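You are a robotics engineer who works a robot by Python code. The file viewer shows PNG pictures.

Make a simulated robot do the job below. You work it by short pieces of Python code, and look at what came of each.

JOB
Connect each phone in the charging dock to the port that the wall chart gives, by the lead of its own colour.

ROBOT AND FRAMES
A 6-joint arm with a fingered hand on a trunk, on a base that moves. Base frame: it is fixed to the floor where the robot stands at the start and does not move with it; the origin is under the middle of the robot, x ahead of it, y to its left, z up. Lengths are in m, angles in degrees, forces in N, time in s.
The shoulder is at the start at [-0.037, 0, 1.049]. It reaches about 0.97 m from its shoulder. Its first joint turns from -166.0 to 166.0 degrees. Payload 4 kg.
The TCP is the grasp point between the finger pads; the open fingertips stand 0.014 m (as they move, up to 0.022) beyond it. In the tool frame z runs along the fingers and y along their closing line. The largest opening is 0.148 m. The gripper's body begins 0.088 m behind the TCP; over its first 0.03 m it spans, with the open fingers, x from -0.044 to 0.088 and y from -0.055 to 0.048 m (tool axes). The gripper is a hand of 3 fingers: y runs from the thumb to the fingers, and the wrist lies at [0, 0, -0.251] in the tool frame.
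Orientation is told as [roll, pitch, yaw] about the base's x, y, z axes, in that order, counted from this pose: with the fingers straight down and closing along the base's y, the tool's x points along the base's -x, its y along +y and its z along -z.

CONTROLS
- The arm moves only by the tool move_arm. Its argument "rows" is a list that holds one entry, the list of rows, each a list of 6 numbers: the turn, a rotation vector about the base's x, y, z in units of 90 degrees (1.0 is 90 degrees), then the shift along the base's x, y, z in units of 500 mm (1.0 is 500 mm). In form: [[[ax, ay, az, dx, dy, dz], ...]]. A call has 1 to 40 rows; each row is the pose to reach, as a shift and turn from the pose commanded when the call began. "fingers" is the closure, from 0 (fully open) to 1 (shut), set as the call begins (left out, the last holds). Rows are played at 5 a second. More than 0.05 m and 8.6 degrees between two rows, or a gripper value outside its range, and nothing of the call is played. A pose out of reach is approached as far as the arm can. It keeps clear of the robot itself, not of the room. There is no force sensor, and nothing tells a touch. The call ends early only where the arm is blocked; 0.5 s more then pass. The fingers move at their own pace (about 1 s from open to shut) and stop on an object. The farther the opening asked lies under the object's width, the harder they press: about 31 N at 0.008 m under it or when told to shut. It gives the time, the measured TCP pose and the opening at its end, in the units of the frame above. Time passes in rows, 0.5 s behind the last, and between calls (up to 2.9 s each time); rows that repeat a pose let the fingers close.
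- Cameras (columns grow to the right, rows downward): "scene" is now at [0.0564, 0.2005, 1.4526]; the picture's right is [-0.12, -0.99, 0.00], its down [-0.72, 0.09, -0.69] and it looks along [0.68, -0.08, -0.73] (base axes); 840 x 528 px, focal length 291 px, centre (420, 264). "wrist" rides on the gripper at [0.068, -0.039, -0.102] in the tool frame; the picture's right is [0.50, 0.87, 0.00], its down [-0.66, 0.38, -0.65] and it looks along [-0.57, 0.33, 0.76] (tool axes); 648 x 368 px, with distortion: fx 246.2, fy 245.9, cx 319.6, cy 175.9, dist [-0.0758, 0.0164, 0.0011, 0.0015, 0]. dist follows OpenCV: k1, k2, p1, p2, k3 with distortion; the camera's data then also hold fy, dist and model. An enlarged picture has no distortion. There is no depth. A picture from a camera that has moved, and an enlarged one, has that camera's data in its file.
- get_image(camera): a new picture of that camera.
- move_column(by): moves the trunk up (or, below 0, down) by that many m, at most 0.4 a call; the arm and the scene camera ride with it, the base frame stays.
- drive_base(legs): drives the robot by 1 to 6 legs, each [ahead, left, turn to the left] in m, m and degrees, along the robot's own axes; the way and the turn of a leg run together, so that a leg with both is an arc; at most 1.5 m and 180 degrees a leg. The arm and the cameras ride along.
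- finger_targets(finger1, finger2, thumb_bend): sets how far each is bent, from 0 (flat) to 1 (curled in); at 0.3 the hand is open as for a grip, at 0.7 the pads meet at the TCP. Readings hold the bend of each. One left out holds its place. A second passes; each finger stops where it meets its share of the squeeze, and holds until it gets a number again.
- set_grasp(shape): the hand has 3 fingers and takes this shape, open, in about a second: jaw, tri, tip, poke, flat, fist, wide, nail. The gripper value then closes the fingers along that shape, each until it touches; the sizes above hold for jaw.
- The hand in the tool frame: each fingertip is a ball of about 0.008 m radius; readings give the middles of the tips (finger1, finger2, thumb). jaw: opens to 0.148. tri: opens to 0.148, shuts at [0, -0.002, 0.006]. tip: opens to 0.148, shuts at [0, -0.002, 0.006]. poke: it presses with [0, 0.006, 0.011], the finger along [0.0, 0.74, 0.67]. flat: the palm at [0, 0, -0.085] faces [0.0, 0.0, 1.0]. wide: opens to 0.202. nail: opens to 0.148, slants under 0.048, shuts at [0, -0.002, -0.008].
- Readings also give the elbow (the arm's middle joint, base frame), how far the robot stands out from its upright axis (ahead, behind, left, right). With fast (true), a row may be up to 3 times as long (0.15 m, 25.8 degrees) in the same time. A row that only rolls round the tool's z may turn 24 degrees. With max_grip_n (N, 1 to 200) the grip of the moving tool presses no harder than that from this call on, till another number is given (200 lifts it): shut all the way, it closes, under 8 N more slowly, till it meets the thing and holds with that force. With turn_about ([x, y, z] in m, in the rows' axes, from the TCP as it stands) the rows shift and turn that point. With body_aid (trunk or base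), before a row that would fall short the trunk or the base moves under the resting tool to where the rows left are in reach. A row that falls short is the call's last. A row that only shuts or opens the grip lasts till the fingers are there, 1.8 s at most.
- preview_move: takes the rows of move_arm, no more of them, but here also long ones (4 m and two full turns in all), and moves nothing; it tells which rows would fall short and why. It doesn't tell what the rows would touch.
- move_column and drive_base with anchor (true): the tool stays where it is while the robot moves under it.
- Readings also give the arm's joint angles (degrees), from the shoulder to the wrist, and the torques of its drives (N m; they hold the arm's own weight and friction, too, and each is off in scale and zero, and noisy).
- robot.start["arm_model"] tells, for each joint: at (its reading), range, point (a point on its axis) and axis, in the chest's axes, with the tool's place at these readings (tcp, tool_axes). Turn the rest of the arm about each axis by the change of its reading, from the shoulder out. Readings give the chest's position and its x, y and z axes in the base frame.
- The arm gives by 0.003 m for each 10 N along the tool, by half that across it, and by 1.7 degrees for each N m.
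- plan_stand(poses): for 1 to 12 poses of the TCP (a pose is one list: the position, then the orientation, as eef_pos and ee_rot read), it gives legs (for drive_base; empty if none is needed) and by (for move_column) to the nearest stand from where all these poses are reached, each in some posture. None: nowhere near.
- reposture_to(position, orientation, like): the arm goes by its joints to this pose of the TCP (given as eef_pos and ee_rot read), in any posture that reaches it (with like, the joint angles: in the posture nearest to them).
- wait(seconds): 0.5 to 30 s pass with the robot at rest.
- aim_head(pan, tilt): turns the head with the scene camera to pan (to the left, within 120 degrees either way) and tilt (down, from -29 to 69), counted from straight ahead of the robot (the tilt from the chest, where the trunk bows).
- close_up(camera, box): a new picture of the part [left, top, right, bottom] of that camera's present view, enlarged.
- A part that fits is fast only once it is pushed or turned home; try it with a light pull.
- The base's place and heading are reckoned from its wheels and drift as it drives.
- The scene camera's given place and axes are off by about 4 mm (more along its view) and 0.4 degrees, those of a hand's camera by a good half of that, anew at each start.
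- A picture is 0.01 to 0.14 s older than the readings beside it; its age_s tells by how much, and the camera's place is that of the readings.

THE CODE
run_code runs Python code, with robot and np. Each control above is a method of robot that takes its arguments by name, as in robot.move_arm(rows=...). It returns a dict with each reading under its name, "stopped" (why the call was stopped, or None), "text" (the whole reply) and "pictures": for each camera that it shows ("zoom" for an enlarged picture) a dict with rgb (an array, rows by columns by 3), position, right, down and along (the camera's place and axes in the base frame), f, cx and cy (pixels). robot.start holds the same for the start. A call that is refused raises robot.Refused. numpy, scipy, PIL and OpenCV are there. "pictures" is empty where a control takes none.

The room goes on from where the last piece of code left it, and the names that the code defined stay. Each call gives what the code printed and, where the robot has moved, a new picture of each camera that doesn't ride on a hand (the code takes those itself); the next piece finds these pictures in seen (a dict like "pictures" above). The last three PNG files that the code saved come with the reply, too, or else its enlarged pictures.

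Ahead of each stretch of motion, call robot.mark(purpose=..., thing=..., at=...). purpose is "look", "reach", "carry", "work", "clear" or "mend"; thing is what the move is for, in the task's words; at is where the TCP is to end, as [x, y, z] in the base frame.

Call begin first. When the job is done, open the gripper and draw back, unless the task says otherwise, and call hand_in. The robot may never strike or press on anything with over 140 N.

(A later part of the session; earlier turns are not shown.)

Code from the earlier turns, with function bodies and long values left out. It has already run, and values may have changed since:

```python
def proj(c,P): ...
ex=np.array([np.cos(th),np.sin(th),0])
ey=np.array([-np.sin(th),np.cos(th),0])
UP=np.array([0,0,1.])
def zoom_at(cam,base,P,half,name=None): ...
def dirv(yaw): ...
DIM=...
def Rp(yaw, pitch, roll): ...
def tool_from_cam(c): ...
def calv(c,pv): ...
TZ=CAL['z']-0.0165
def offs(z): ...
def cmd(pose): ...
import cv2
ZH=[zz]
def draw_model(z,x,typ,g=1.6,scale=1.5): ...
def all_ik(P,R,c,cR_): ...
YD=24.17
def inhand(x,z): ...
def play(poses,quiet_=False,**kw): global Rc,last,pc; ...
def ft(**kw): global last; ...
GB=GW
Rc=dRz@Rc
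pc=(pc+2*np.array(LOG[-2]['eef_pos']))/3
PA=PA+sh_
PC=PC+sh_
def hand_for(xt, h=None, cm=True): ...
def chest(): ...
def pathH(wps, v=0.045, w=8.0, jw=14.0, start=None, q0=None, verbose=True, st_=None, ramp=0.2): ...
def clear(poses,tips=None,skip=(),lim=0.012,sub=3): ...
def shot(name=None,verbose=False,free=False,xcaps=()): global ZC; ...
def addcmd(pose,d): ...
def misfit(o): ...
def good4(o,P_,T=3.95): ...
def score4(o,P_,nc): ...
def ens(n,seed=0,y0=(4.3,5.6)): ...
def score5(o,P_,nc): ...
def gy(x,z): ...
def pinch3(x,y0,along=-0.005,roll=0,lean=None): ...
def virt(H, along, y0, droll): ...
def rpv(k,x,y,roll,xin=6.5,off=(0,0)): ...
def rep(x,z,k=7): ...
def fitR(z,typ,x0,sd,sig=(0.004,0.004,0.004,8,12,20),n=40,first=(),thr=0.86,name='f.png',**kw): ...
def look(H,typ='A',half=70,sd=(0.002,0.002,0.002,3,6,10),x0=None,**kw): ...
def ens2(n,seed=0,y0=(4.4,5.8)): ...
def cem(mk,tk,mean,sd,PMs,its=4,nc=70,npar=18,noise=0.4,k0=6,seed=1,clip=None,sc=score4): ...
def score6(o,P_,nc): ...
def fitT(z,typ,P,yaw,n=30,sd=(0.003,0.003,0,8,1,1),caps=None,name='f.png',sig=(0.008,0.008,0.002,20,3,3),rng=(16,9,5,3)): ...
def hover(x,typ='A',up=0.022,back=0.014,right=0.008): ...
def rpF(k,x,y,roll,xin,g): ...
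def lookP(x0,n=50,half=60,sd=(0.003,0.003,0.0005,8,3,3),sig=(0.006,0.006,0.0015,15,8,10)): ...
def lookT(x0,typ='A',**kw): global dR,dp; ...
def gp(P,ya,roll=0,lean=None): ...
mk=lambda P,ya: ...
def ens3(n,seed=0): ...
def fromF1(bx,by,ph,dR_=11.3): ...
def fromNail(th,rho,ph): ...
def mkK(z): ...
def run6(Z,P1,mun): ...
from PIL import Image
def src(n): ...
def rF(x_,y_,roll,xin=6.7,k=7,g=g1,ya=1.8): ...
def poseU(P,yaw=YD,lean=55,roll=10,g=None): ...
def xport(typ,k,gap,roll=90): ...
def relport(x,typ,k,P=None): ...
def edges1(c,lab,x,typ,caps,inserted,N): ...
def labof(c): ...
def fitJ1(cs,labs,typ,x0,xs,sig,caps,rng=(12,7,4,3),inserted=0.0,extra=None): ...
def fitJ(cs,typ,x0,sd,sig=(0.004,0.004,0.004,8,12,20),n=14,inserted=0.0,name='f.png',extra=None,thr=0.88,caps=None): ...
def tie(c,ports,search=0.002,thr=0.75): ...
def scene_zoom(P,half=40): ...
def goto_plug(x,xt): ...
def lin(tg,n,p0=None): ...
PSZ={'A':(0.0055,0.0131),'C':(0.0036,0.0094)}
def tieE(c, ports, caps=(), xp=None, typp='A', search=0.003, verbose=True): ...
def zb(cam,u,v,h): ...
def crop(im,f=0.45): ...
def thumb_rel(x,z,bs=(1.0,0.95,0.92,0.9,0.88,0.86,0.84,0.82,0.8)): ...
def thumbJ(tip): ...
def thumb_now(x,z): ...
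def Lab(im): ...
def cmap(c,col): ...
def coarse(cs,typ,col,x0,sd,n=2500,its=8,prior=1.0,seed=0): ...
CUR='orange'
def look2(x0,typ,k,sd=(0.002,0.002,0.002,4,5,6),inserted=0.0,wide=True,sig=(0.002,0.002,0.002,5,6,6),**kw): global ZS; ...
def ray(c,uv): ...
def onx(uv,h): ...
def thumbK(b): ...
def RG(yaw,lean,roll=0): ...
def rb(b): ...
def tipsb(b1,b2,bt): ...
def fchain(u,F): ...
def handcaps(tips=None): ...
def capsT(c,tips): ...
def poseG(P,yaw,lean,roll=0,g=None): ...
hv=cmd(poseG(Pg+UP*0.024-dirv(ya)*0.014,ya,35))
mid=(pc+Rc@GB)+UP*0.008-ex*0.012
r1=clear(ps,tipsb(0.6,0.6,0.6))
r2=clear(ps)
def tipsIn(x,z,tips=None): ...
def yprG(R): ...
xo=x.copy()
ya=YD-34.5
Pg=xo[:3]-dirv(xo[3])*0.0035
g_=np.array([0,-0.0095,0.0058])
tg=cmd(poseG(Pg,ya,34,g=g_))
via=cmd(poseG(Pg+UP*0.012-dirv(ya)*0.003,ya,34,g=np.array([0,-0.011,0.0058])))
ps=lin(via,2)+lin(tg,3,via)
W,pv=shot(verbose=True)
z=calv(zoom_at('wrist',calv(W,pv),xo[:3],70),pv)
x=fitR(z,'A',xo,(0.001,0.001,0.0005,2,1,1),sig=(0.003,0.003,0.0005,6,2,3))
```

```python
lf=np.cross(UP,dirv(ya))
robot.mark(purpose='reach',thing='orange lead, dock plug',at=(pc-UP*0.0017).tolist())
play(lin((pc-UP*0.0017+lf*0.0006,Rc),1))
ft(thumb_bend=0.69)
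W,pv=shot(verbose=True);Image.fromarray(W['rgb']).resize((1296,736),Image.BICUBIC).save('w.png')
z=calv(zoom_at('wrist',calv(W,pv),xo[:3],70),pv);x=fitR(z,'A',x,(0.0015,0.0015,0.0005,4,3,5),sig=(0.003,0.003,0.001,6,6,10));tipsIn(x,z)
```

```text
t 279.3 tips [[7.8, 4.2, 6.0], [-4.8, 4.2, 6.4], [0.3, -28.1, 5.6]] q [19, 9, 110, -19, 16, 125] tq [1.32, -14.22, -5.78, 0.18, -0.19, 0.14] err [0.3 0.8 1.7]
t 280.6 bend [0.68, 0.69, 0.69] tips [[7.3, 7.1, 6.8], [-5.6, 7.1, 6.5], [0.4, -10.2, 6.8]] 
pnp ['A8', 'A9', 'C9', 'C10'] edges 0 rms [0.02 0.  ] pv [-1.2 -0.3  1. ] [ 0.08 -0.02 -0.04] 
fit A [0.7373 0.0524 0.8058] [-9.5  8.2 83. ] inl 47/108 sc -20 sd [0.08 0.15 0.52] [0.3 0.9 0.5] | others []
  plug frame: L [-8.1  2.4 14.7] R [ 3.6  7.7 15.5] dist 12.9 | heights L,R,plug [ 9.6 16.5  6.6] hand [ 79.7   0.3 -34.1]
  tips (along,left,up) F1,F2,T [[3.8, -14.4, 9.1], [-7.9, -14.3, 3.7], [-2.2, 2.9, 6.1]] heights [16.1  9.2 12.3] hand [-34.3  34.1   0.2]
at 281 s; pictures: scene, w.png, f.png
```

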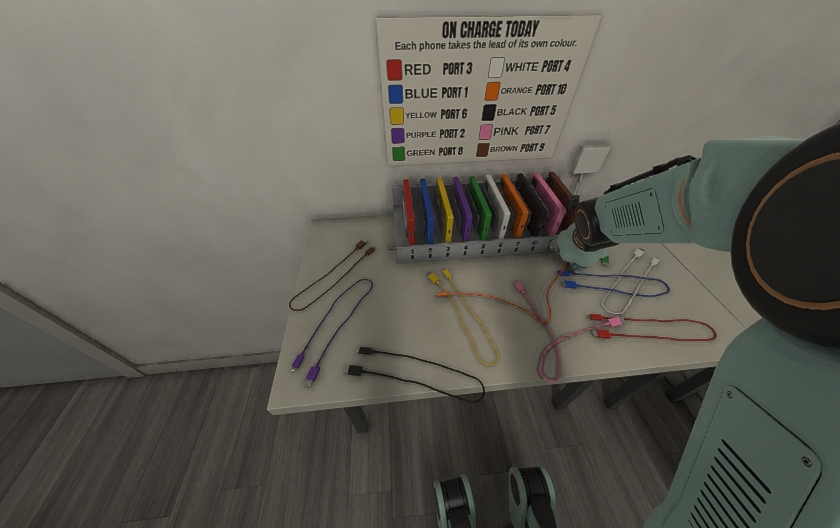

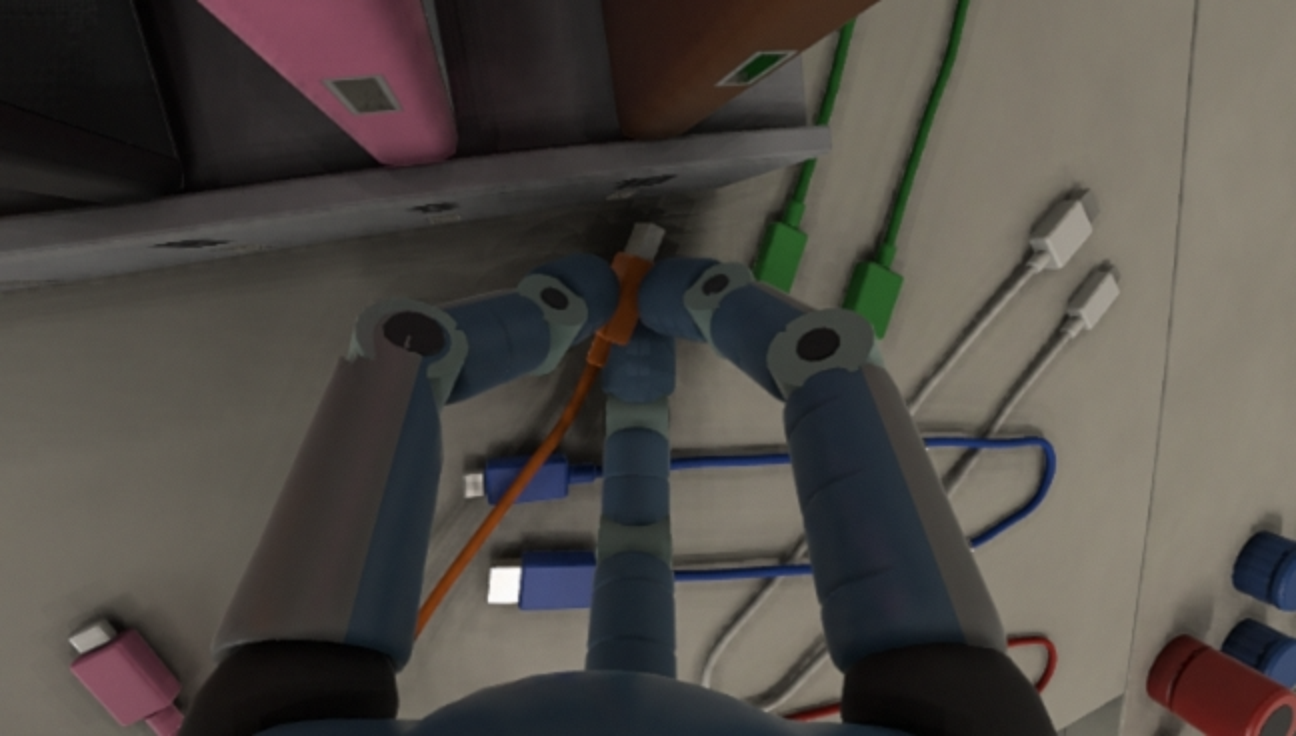

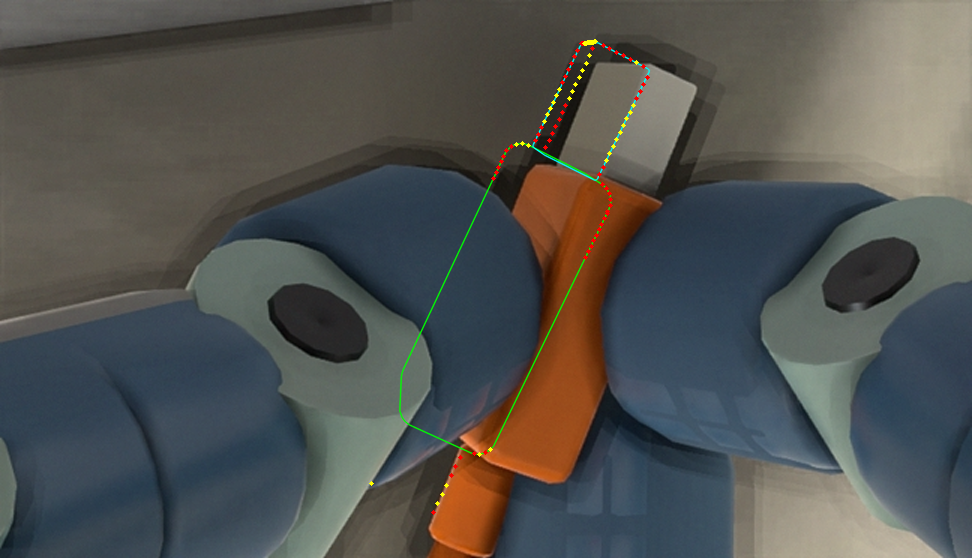

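```python
def lookG(x0,typ='A',sd=(0.002,0.002,0.002,4,5,8),half=70,sig=(0.002,0.002,0.002,5,6,8),**kw):
    W,pv=shot(verbose=False);Image.fromarray(W['rgb']).resize((1296,736),Image.BICUBIC).save('w.png')
    z=calv(zoom_at('wrist',calv(W,pv),x0[:3],half),pv);ZH.append(z)
    x1=coarse([z],typ,CUR,x0,sd);x=fitJ([z],typ,x1,(0.0007,0.0007,0.0007,2,2.5,3),sig=sig,n=25,**kw);tipsIn(x,z);return x,z
tp,tR=tool_from_cam(z);x0=xo.copy();x0[:3]+=-lf*0.007;x0[3]=ya
x,z=lookG(x0,sd=(0.002,0.002,0.0007,4,4,8),sig=(0.002,0.002,0.001,5,6,8))
```

```text
fitJ A [ 691.78 -257.06    8.87] [-30.5   3.1  94.1] inl ['108/119'] sd [0.04 0.07 0.26] [0.1 0.4 0.3]
  plug frame: L [-8.6  1.5  9.9] R [ 2.6  7.9 10.2] heights L,R [ 9.2 16.1] hand [ 79.7   0.3 -34.1]
  tips (along,left,up) F1,F2,T [[2.6, -10.7, 7.1], [-8.6, -10.0, 0.8], [-2.2, 6.9, 3.6]] heights [16.1  9.2 12.3] hand [-34.3  34.1   0.2]
at 281 s; pictures: w.png, f.png
```

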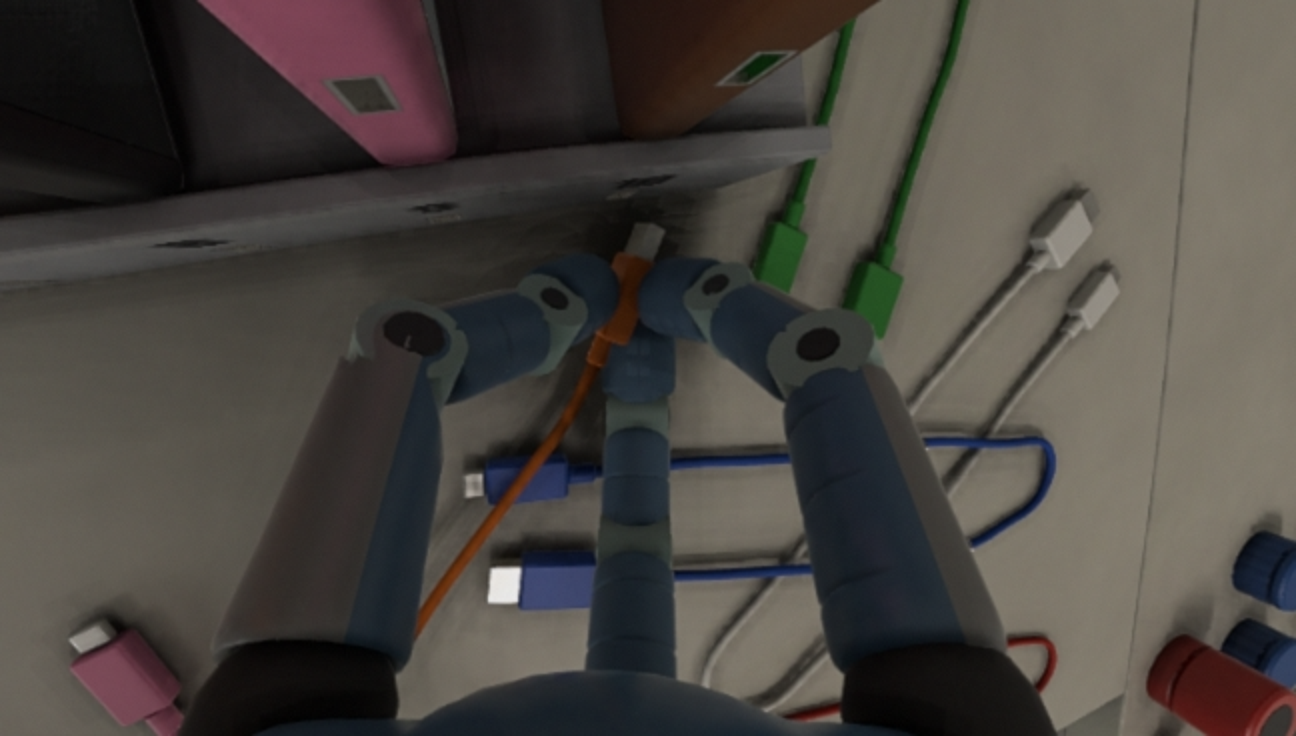

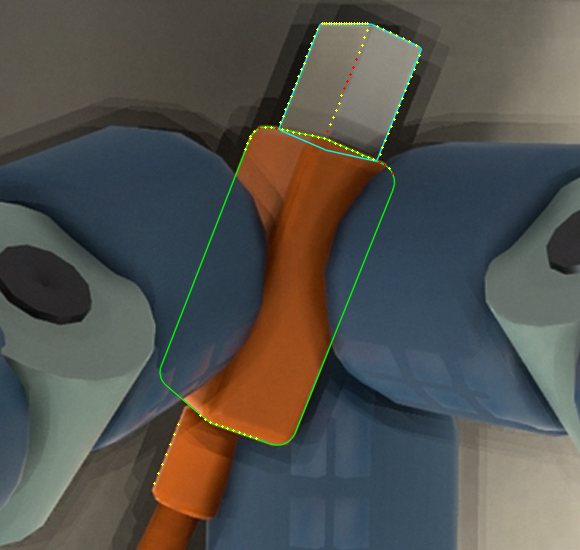

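```python
HI=inhand(x,z);xt=xport('A',10,0.004);tg=hand_for(xt)
xm=xt.copy();xm[:3]=(x[:3]+xt[:3])/2+UP*0.003-ex*0.003;xm[3:]=(x[3:]*0.6+xt[3:]*0.4);m=hand_for(xm)
ps=lin(m,3)+lin(tg,4,m);clear(ps);print(yprG(tg[1])-[YD,0,0],[np.round(q) for q in all_ik(tg[0],tg[1],*chest())])
robot.mark(purpose='carry',thing='orange lead, dock plug to port 10',at=tg[0].tolist())
play(ps)
x,z=look2(xt,'A',10);tipsIn(x,z)
```

```text
clearance {'table': (np.float64(0.1), 'F2tip', 0), 'ph9': (np.float64(5.6), 'cam', 0), 'dock': (np.float64(8.0), 'F1m', 6)}
[-3.7817 31.1508 -4.042 ] [array([  27.,   10.,  107., -146.,  -24., -140.]), array([ 27.,  10., 107.,  34.,  24.,  40.])]
t 282.4 tips [[8.3, 4.7, 7.1], [-5.4, 7.2, 6.8], [0.5, -11.9, 6.3]] q [27, 10, 107, 34, 24, 41] tq [2.29, -16.66, -7.06, 0.39, -0.3, 0.19] err [ 0.4 -0.6 -0.3]
   tieE n 36 (12 horiz) score 0.03 shift [0.  3.2]
fitJ A [ 686.25 -265.23   11.39] [  3.8 -13.8 103.2] inl ['30/53', '10/31'] sd [0.15 0.1  0.25] [0.4 1.1 0.9]
  plug frame: L [-2.9  5.8  2.5] R [ 7.4 14.6 -1. ] heights L,R [17.  23.6] hand [112.7  -4.8 -31.2]
  tip rel port: ahead -11.56 left -4.82 up -9.94 | yaw 3.8 pitch -13.8 roll 103.2
  tips (along,left,up) F1,F2,T [[7.4, -2.4, 14.4], [-2.9, -3.7, 5.1], [3.8, 14.8, 8.9]] heights [23.6 17.  19.1] hand [-4.  31.3 -4.1]
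at 283 s; pictures: scene, w.png, f.png
```

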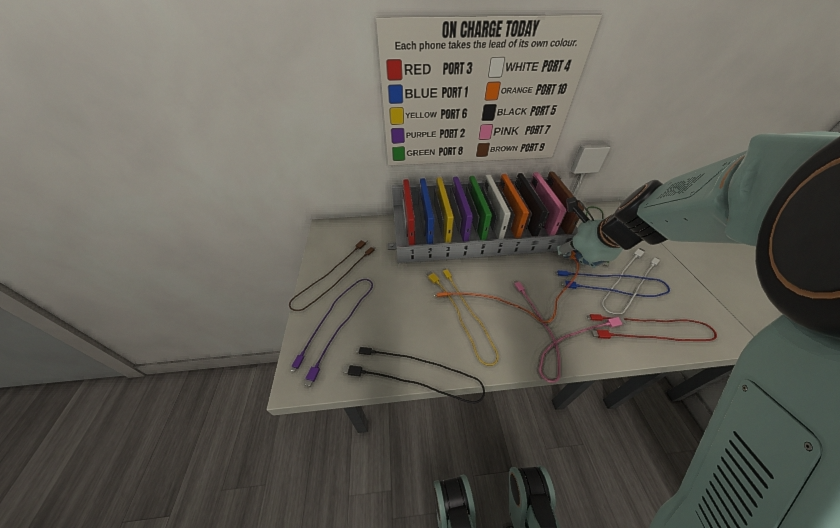

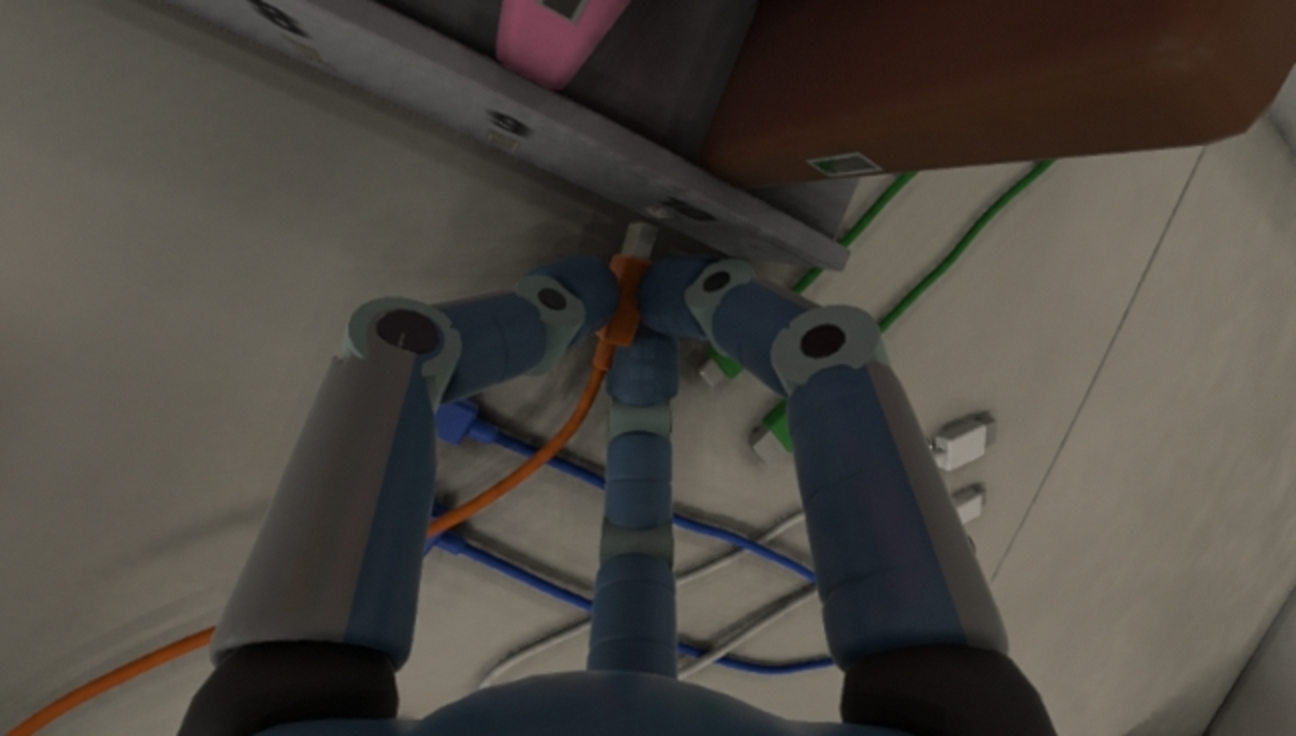

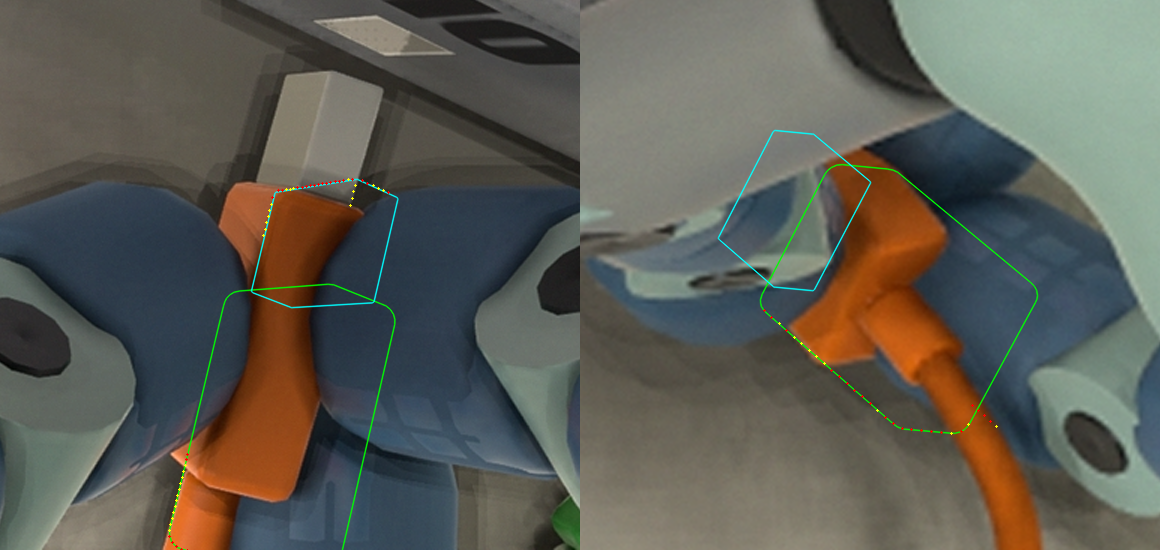

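```python
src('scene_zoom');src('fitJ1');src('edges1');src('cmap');print(PSZ,DIM)
x,z=lookG(xt,sd=(0.001,0.001,0.001,4,3,4));relport(x,'A',10)
def drawport(c,typ,k,s=1.5,vis=None,ex_=0.0):
    vis=cv2.resize(np.clip(c['rgb']*1.7,0,255).astype(np.uint8),None,fx=s,fy=s,interpolation=cv2.INTER_CUBIC) if vis is None else vis
    P0=(PA if typ=='A' else PC)[k-1];w,h=PSZ[typ];Q=np.array([P0+ey*a*(w/2+ex_)+UP*b*(h/2+ex_) for a,b in((1,1),(1,-1),(-1,-1),(-1,1))])
    cv2.polylines(vis,[np.round((proj(c,Q)*s-0.5)*16).astype(np.int32)],True,(255,0,255),1,cv2.LINE_AA,4);return vis
W,pv=shot(verbose=True);zp=calv(zoom_at('wrist',calv(W,pv),PA[9]-ex*0.004,54),pv)
v=drawport(zp,'A',10,2.0,draw_model(zp,x,'A',1.7,2.0));Image.fromarray(v).save('p.png')
```

```text
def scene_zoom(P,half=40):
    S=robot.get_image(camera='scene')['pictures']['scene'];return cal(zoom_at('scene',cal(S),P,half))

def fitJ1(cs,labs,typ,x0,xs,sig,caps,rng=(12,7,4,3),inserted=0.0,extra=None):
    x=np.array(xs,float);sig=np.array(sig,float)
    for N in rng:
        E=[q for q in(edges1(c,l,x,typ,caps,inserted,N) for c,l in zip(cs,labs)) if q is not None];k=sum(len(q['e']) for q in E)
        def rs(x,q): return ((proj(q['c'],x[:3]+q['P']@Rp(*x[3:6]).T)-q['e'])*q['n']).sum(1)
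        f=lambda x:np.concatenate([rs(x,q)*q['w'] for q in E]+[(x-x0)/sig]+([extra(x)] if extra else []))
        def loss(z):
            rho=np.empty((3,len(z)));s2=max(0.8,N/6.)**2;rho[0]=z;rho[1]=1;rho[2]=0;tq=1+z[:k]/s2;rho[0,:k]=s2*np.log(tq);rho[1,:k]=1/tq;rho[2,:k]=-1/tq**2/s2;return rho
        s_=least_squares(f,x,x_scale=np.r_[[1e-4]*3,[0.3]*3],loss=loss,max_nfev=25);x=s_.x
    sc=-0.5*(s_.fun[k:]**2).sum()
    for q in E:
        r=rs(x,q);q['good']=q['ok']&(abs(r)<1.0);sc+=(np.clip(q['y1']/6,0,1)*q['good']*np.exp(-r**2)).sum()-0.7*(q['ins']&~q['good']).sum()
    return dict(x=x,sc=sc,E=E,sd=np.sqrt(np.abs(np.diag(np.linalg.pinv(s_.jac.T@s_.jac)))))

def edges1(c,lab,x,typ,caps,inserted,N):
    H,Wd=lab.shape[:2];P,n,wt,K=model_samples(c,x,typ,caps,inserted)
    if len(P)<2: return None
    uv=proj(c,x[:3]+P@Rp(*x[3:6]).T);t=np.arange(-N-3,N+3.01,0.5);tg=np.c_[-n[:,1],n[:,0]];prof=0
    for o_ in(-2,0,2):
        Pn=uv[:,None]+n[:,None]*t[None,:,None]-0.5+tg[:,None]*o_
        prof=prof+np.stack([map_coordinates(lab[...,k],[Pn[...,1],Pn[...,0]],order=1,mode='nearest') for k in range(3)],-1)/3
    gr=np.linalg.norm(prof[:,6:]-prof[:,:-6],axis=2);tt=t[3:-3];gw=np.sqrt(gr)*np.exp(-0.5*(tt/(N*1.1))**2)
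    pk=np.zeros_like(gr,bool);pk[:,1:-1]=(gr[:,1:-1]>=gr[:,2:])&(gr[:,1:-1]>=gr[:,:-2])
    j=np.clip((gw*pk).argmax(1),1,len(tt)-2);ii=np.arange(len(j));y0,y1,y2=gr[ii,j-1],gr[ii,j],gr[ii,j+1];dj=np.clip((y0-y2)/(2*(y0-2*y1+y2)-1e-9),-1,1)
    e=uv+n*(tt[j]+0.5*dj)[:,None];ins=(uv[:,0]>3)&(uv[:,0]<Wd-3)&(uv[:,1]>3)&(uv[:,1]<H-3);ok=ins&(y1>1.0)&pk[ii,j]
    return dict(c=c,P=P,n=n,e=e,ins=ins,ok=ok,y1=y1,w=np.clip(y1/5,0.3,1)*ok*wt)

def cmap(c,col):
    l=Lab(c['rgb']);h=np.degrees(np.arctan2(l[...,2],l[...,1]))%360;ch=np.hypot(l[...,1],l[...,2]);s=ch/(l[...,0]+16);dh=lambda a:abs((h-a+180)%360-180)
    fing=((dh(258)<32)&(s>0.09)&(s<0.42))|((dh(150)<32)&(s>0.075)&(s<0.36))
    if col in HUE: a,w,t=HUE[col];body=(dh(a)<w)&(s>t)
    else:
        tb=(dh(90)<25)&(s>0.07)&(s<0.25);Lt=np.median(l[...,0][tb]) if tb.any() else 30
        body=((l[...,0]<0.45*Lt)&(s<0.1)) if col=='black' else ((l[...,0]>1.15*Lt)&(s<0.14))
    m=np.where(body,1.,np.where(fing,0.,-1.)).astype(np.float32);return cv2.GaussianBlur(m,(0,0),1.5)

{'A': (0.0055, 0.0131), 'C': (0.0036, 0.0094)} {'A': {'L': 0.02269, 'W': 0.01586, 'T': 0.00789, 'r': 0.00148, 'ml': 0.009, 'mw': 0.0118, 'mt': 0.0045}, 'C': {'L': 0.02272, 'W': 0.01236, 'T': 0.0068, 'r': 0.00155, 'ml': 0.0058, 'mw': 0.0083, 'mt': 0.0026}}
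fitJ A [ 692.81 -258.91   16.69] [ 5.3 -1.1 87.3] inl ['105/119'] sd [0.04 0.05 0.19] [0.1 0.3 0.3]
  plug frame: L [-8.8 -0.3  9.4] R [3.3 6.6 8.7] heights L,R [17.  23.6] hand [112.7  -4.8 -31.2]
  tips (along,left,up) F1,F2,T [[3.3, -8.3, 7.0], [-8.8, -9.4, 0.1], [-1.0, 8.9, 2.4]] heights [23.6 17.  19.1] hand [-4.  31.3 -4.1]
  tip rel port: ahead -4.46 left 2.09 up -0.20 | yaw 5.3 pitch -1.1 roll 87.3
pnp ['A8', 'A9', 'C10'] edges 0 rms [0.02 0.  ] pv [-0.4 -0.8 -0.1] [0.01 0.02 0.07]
at 283 s; pictures: w.png, f.png, p.png
```

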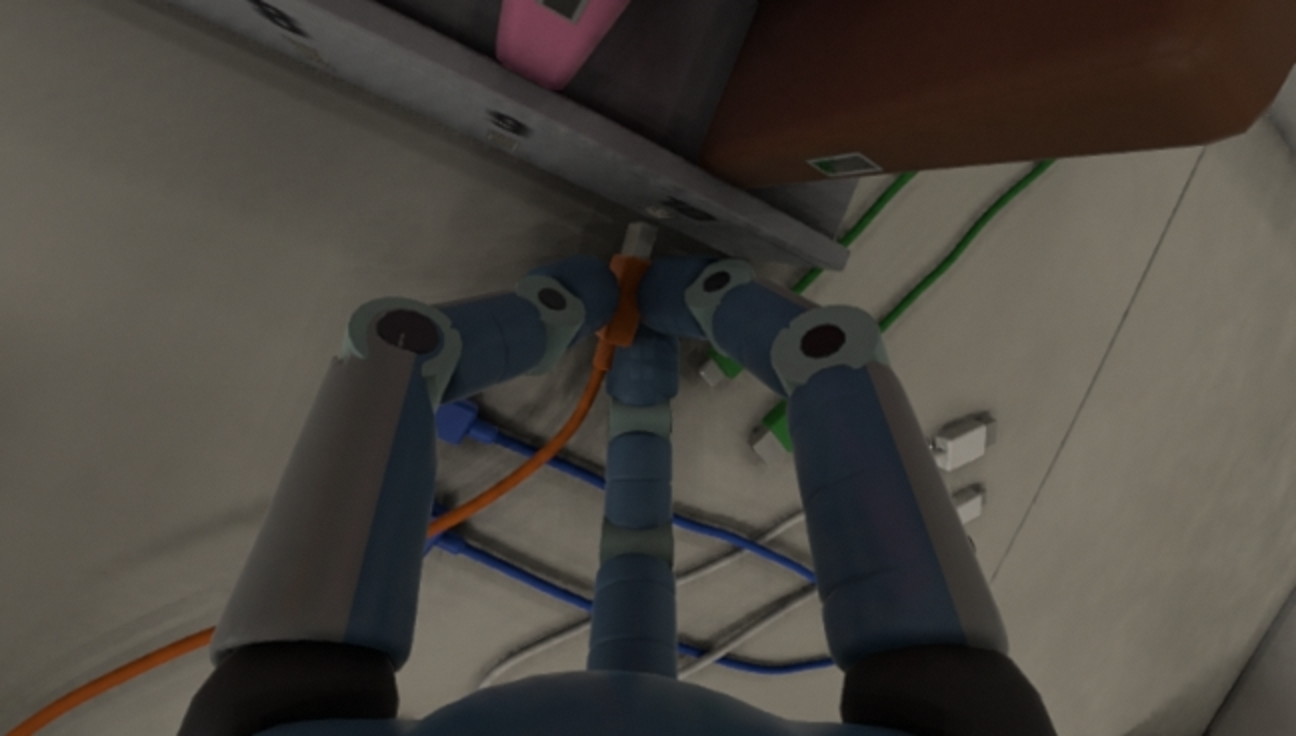

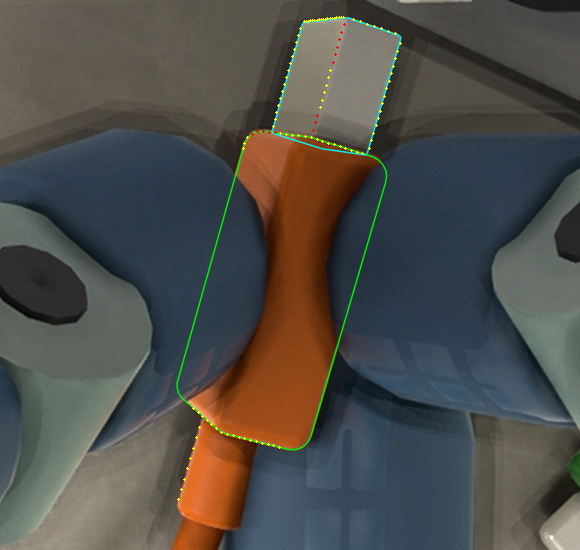

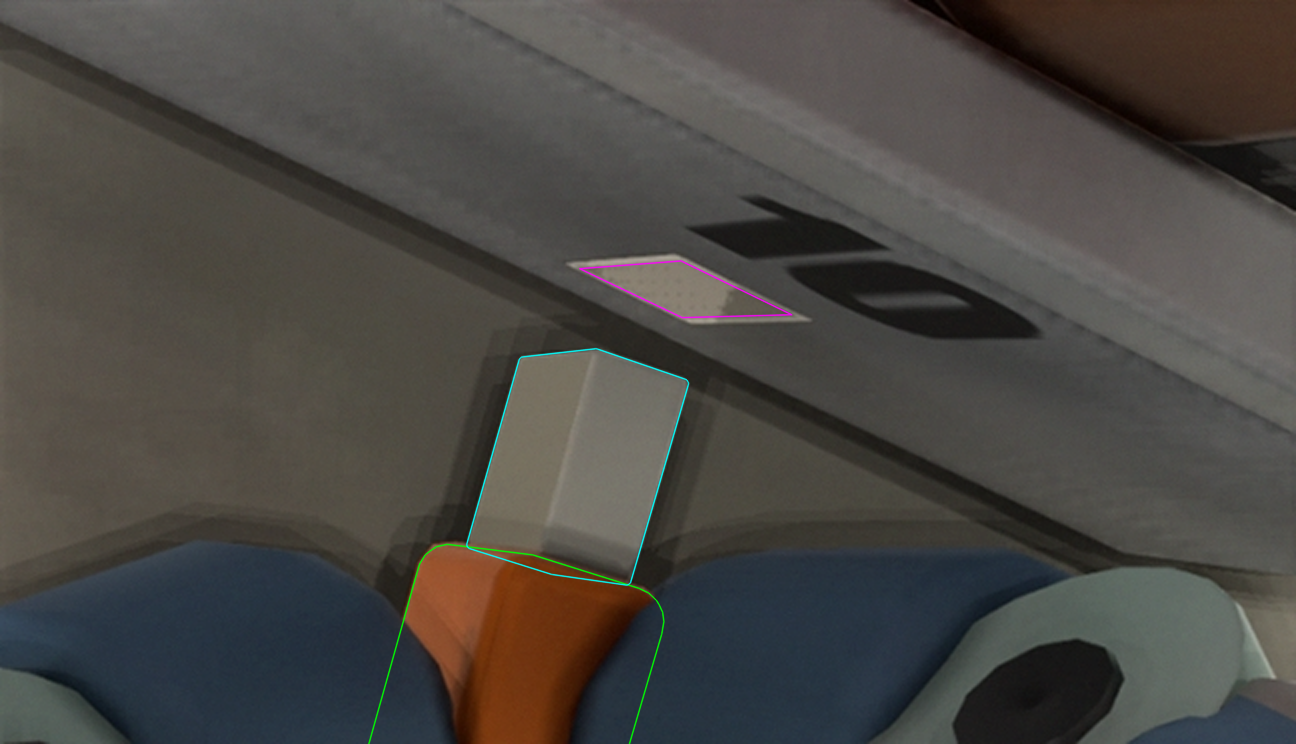

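```python
def look3(x0,typ,k,sd=(0.001,0.001,0.001,4,3,4),inserted=0.0,wide=True,scene=True,sig=(0.002,0.002,0.002,5,6,6),pimg=True,**kw):
    global ZS
    W,pv=shot(verbose=False);Wc=calv(W,pv);P=(PA if typ=='A' else PC)[k-1]
    z=calv(zoom_at('wrist',Wc,x0[:3]+ex*0.006,70),pv);ZH.append(z);Image.fromarray(W['rgb']).resize((1296,736),Image.BICUBIC).save('w.png')
    caps=capsT(z,last['fingertips'])
    x1=coarse([z],typ,CUR,x0,sd) if wide else x0
    x=fitJ([z],typ,x1,(0.0007,0.0007,0.0007,2,2.5,3),sig=sig,inserted=inserted,n=20,**kw);relport(x,typ,k)
    if scene:
        zs=scene_zoom(P+ey*0.01-ex*0.015);zs=tieE(zs,[(typ,k,1),(typ,k-1,1),(typ,k+1,1)],caps,x,typ);ZS=zs
        x=fitJ([z,zs],typ,x,(0.0004,0.0004,0.0004,1,1,1),sig=sig,inserted=inserted,n=6,**kw);relport(x,typ,k)
    tipsIn(x,z)
    if pimg: Image.fromarray(drawport(z,typ,k,2.0,draw_model(z,x,typ,1.7,2.0))).save('p.png')
    return x,z
x,z=look3(x,'A',10,wide=False)
```

```text
fitJ A [ 692.8  -258.9    16.73] [ 5.3 -1.3 87.2] inl ['112/118'] sd [0.04 0.05 0.19] [0.1 0.3 0.3]
  plug frame: L [-8.8 -0.4  9.4] R [3.3 6.6 8.7] heights L,R [17.  23.6] hand [112.7  -4.8 -31.2]
  tip rel port: ahead -4.48 left 2.08 up -0.22 | yaw 5.3 pitch -1.3 roll 87.2
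   tieE n 36 (12 horiz) score 0.36 shift [0.2  0.26]
fitJ A [ 692.85 -259.06   16.05] [ 5.2 -0.8 87.4] inl ['106/116', '8/18'] sd [0.08 0.1  0.25] [0.3 0.3 0.3]
  plug frame: L [-8.8  0.4  9.2] R [3.3 7.3 8.5] heights L,R [17.  23.6] hand [112.7  -4.8 -31.2]
  tip rel port: ahead -4.42 left 1.90 up -0.75 | yaw 5.2 pitch -0.8 roll 87.4
  tips (along,left,up) F1,F2,T [[3.3, -8.2, 7.7], [-8.8, -9.2, 0.8], [-1.0, 9.1, 3.0]] heights [23.6 17.  19.1] hand [-4.  31.3 -4.1]
at 283 s; pictures: w.png, f.png, p.png
```

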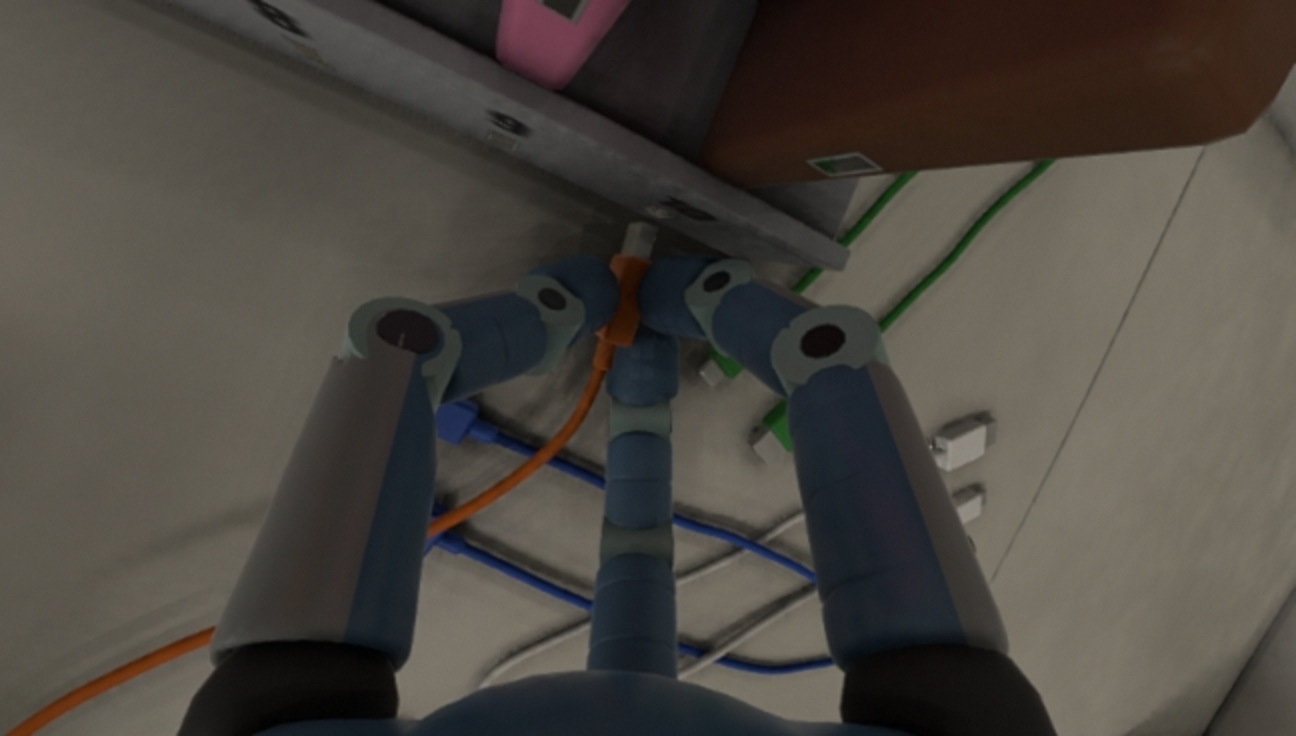

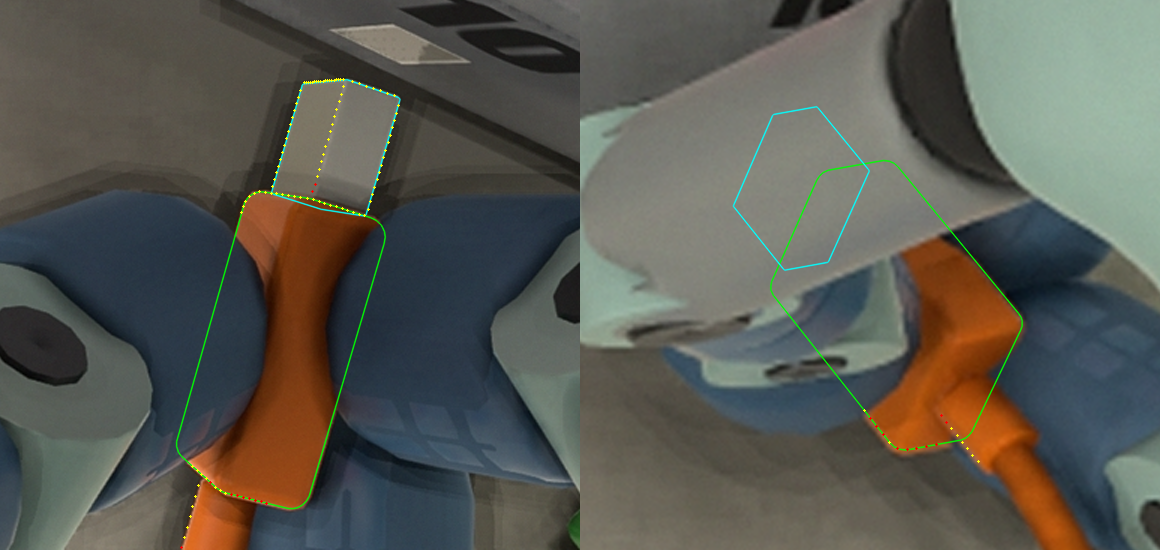

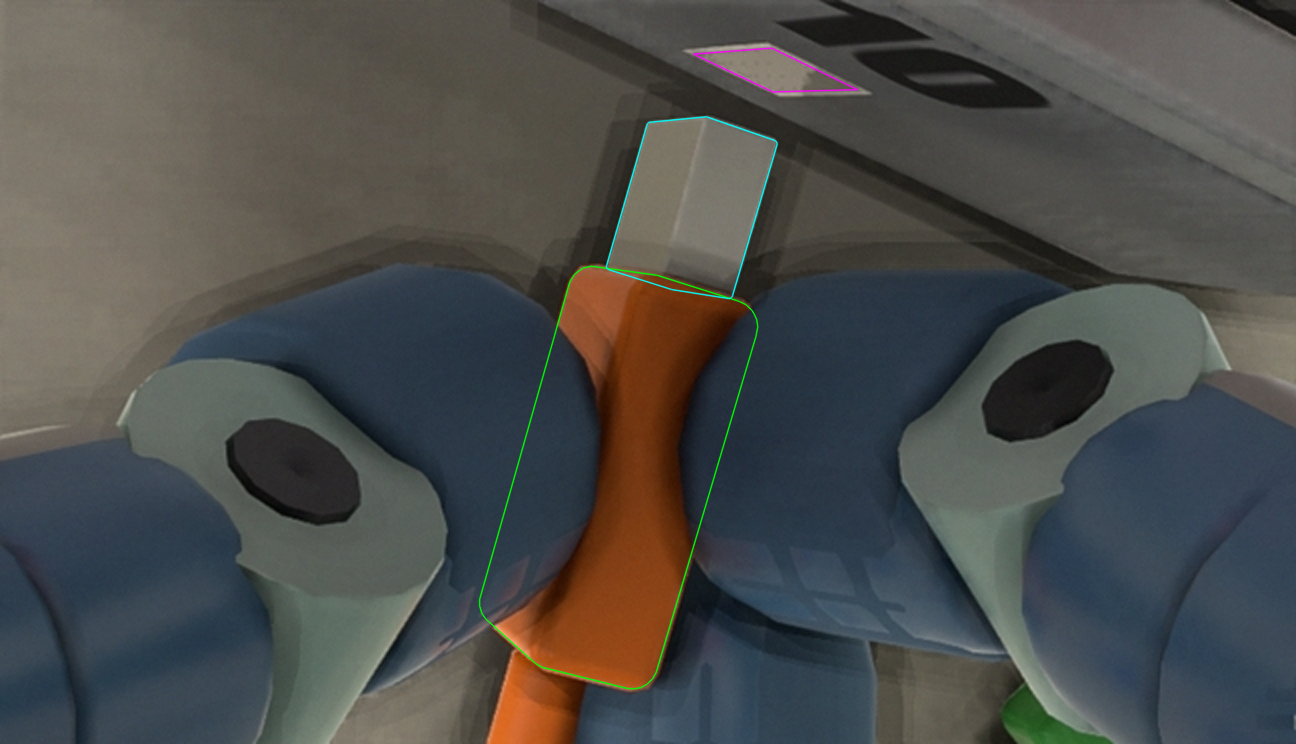

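```python
xt=xport('A',10,0.001);tg=goto_plug(x,xt);ps=lin(tg,3);clear(ps)
robot.mark(purpose='carry',thing='orange lead, dock plug to port 10',at=tg[0].tolist())
play(ps)
x,z=look3(xt,'A',10)
```

```text
clearance {'table': (np.float64(10.2), 'F2tip', 2), 'dock': (np.float64(5.9), 'F1m', 2)}
t 283.7 tips [[11.8, 5.5, 6.3], [-2.7, 11.5, 5.7], [0.4, -11.1, 5.5]] q [26, 10, 106, 32, 24, 49] tq [2.34, -17.79, -7.24, 0.34, -0.36, 0.1] err [1.4 1.  0.3]
fitJ A [ 693.45 -261.95   19.01] [-6.1  3.9 97.4] inl ['41/71'] sd [0.06 0.09 0.49] [0.7 0.6 1.2]
  plug frame: L [-3.9  2.1 11.1] R [9.5 7.3 4.8] heights L,R [19.4 26.2] hand [106.1  -1.7 -31.2]
  tip rel port: ahead -3.90 left -5.02 up 3.89 | yaw -6.1 pitch 3.9 roll 97.4
   tieE n 36 (12 horiz) score 0.36 shift [0.2  0.26]
fitJ A [ 693.41 -262.09   19.54] [-7.6  3.6 97.3] inl ['37/70', '7/29'] sd [0.05 0.09 0.27] [0.6 0.6 1.2]
  plug frame: L [-3.6  1.5 11.1] R [9.6 6.7 4.6] heights L,R [19.4 26.2] hand [106.1  -1.7 -31.2]
  tip rel port: ahead -3.99 left -5.66 up 4.33 | yaw -7.6 pitch 3.6 roll 97.3
  tips (along,left,up) F1,F2,T [[9.6, -5.4, 6.1], [-3.6, -11.2, 0.1], [-0.5, 11.3, 1.1]] heights [26.2 19.4 20.6] hand [-9.  31.2 -1.5]
at 285 s; pictures: scene, w.png, f.png, p.png
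```

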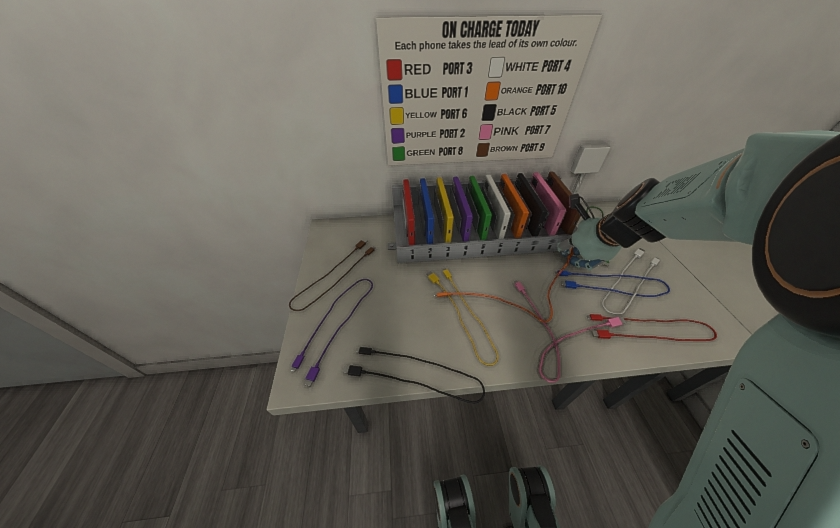

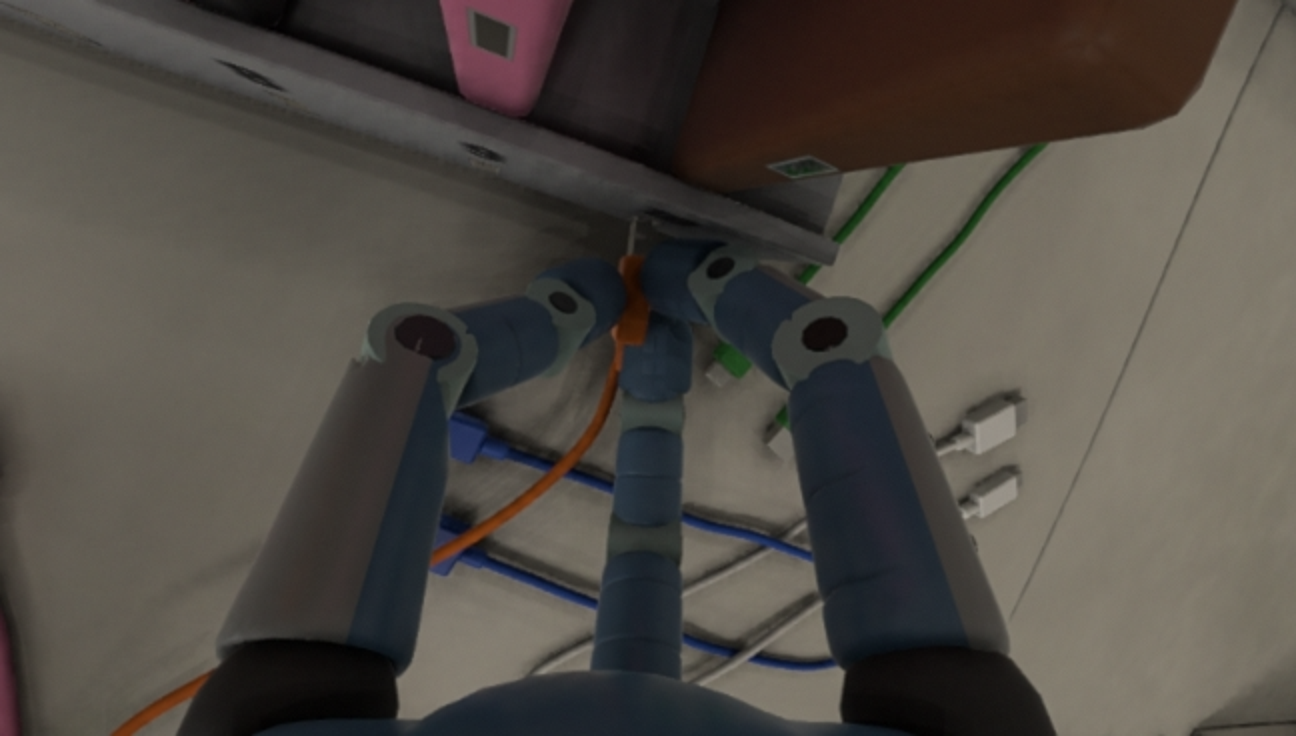

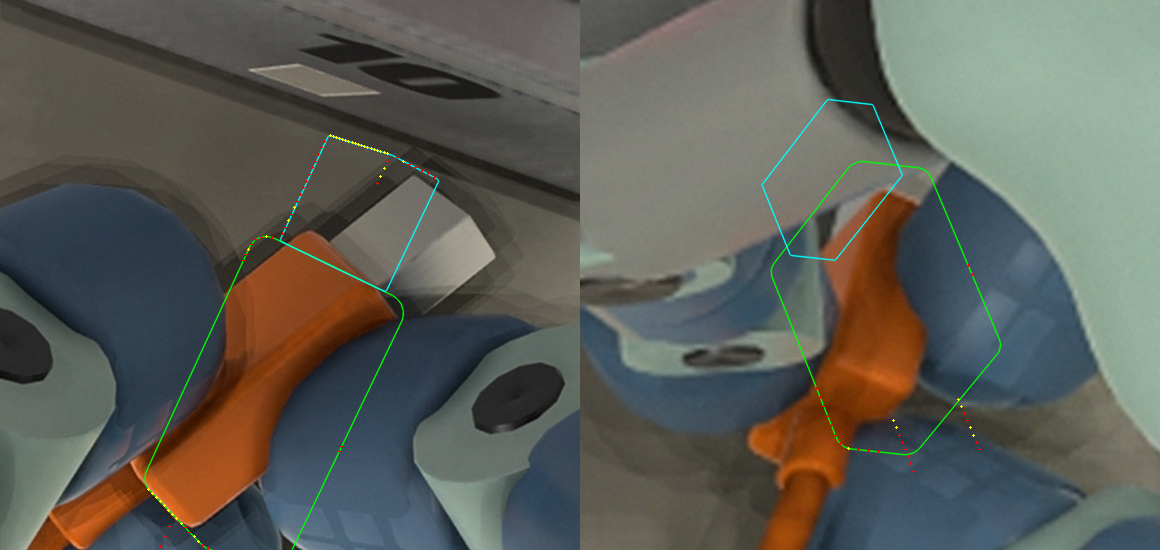

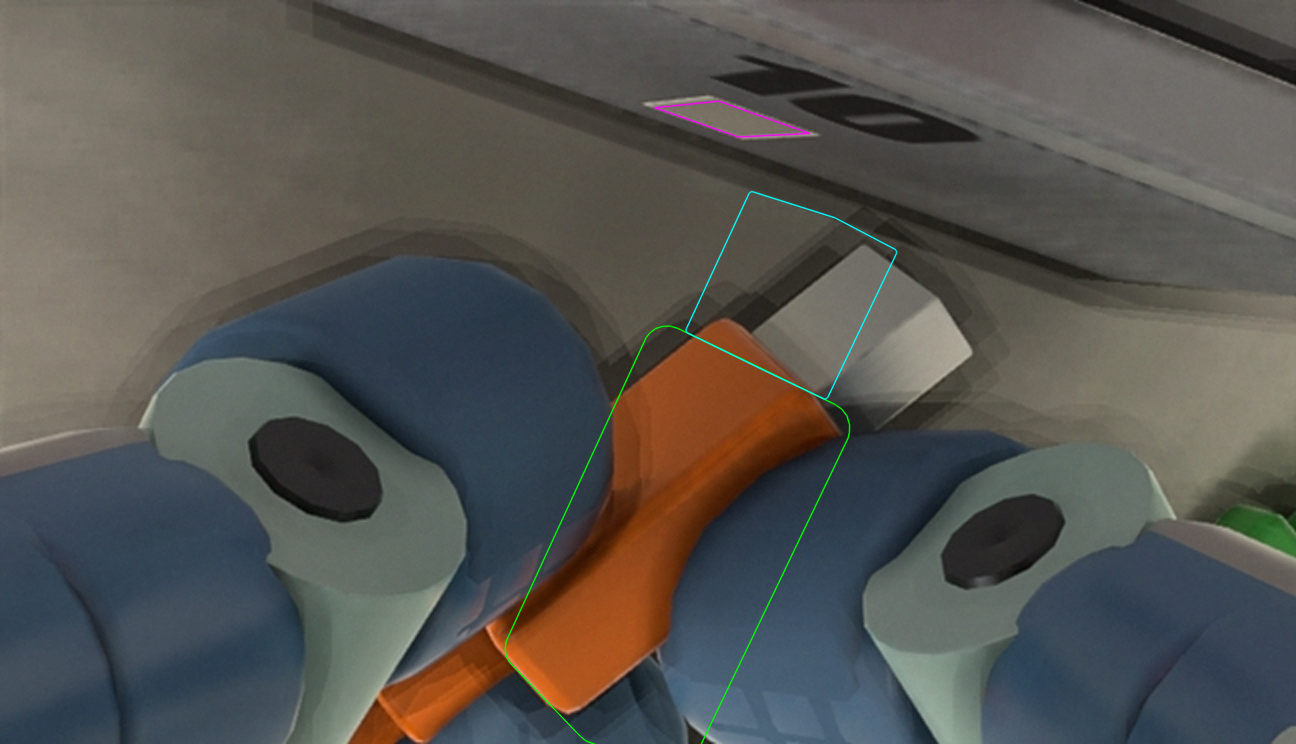

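```python
r=robot.get_image(camera='wrist');print(r['text'][:1500]);W=r['pictures']['wrist'];Image.fromarray(W['rgb']).resize((1296,736),Image.BICUBIC).save('w.png')
z=zoom_at('wrist',W,xt[:3],70);Image.fromarray(np.clip(z['rgb']*1.7,0,255).astype(np.uint8)).resize((1296,744),Image.BICUBIC).save('z.png')
```

```text
taken
at 285 s; pictures: w.png, z.png
```

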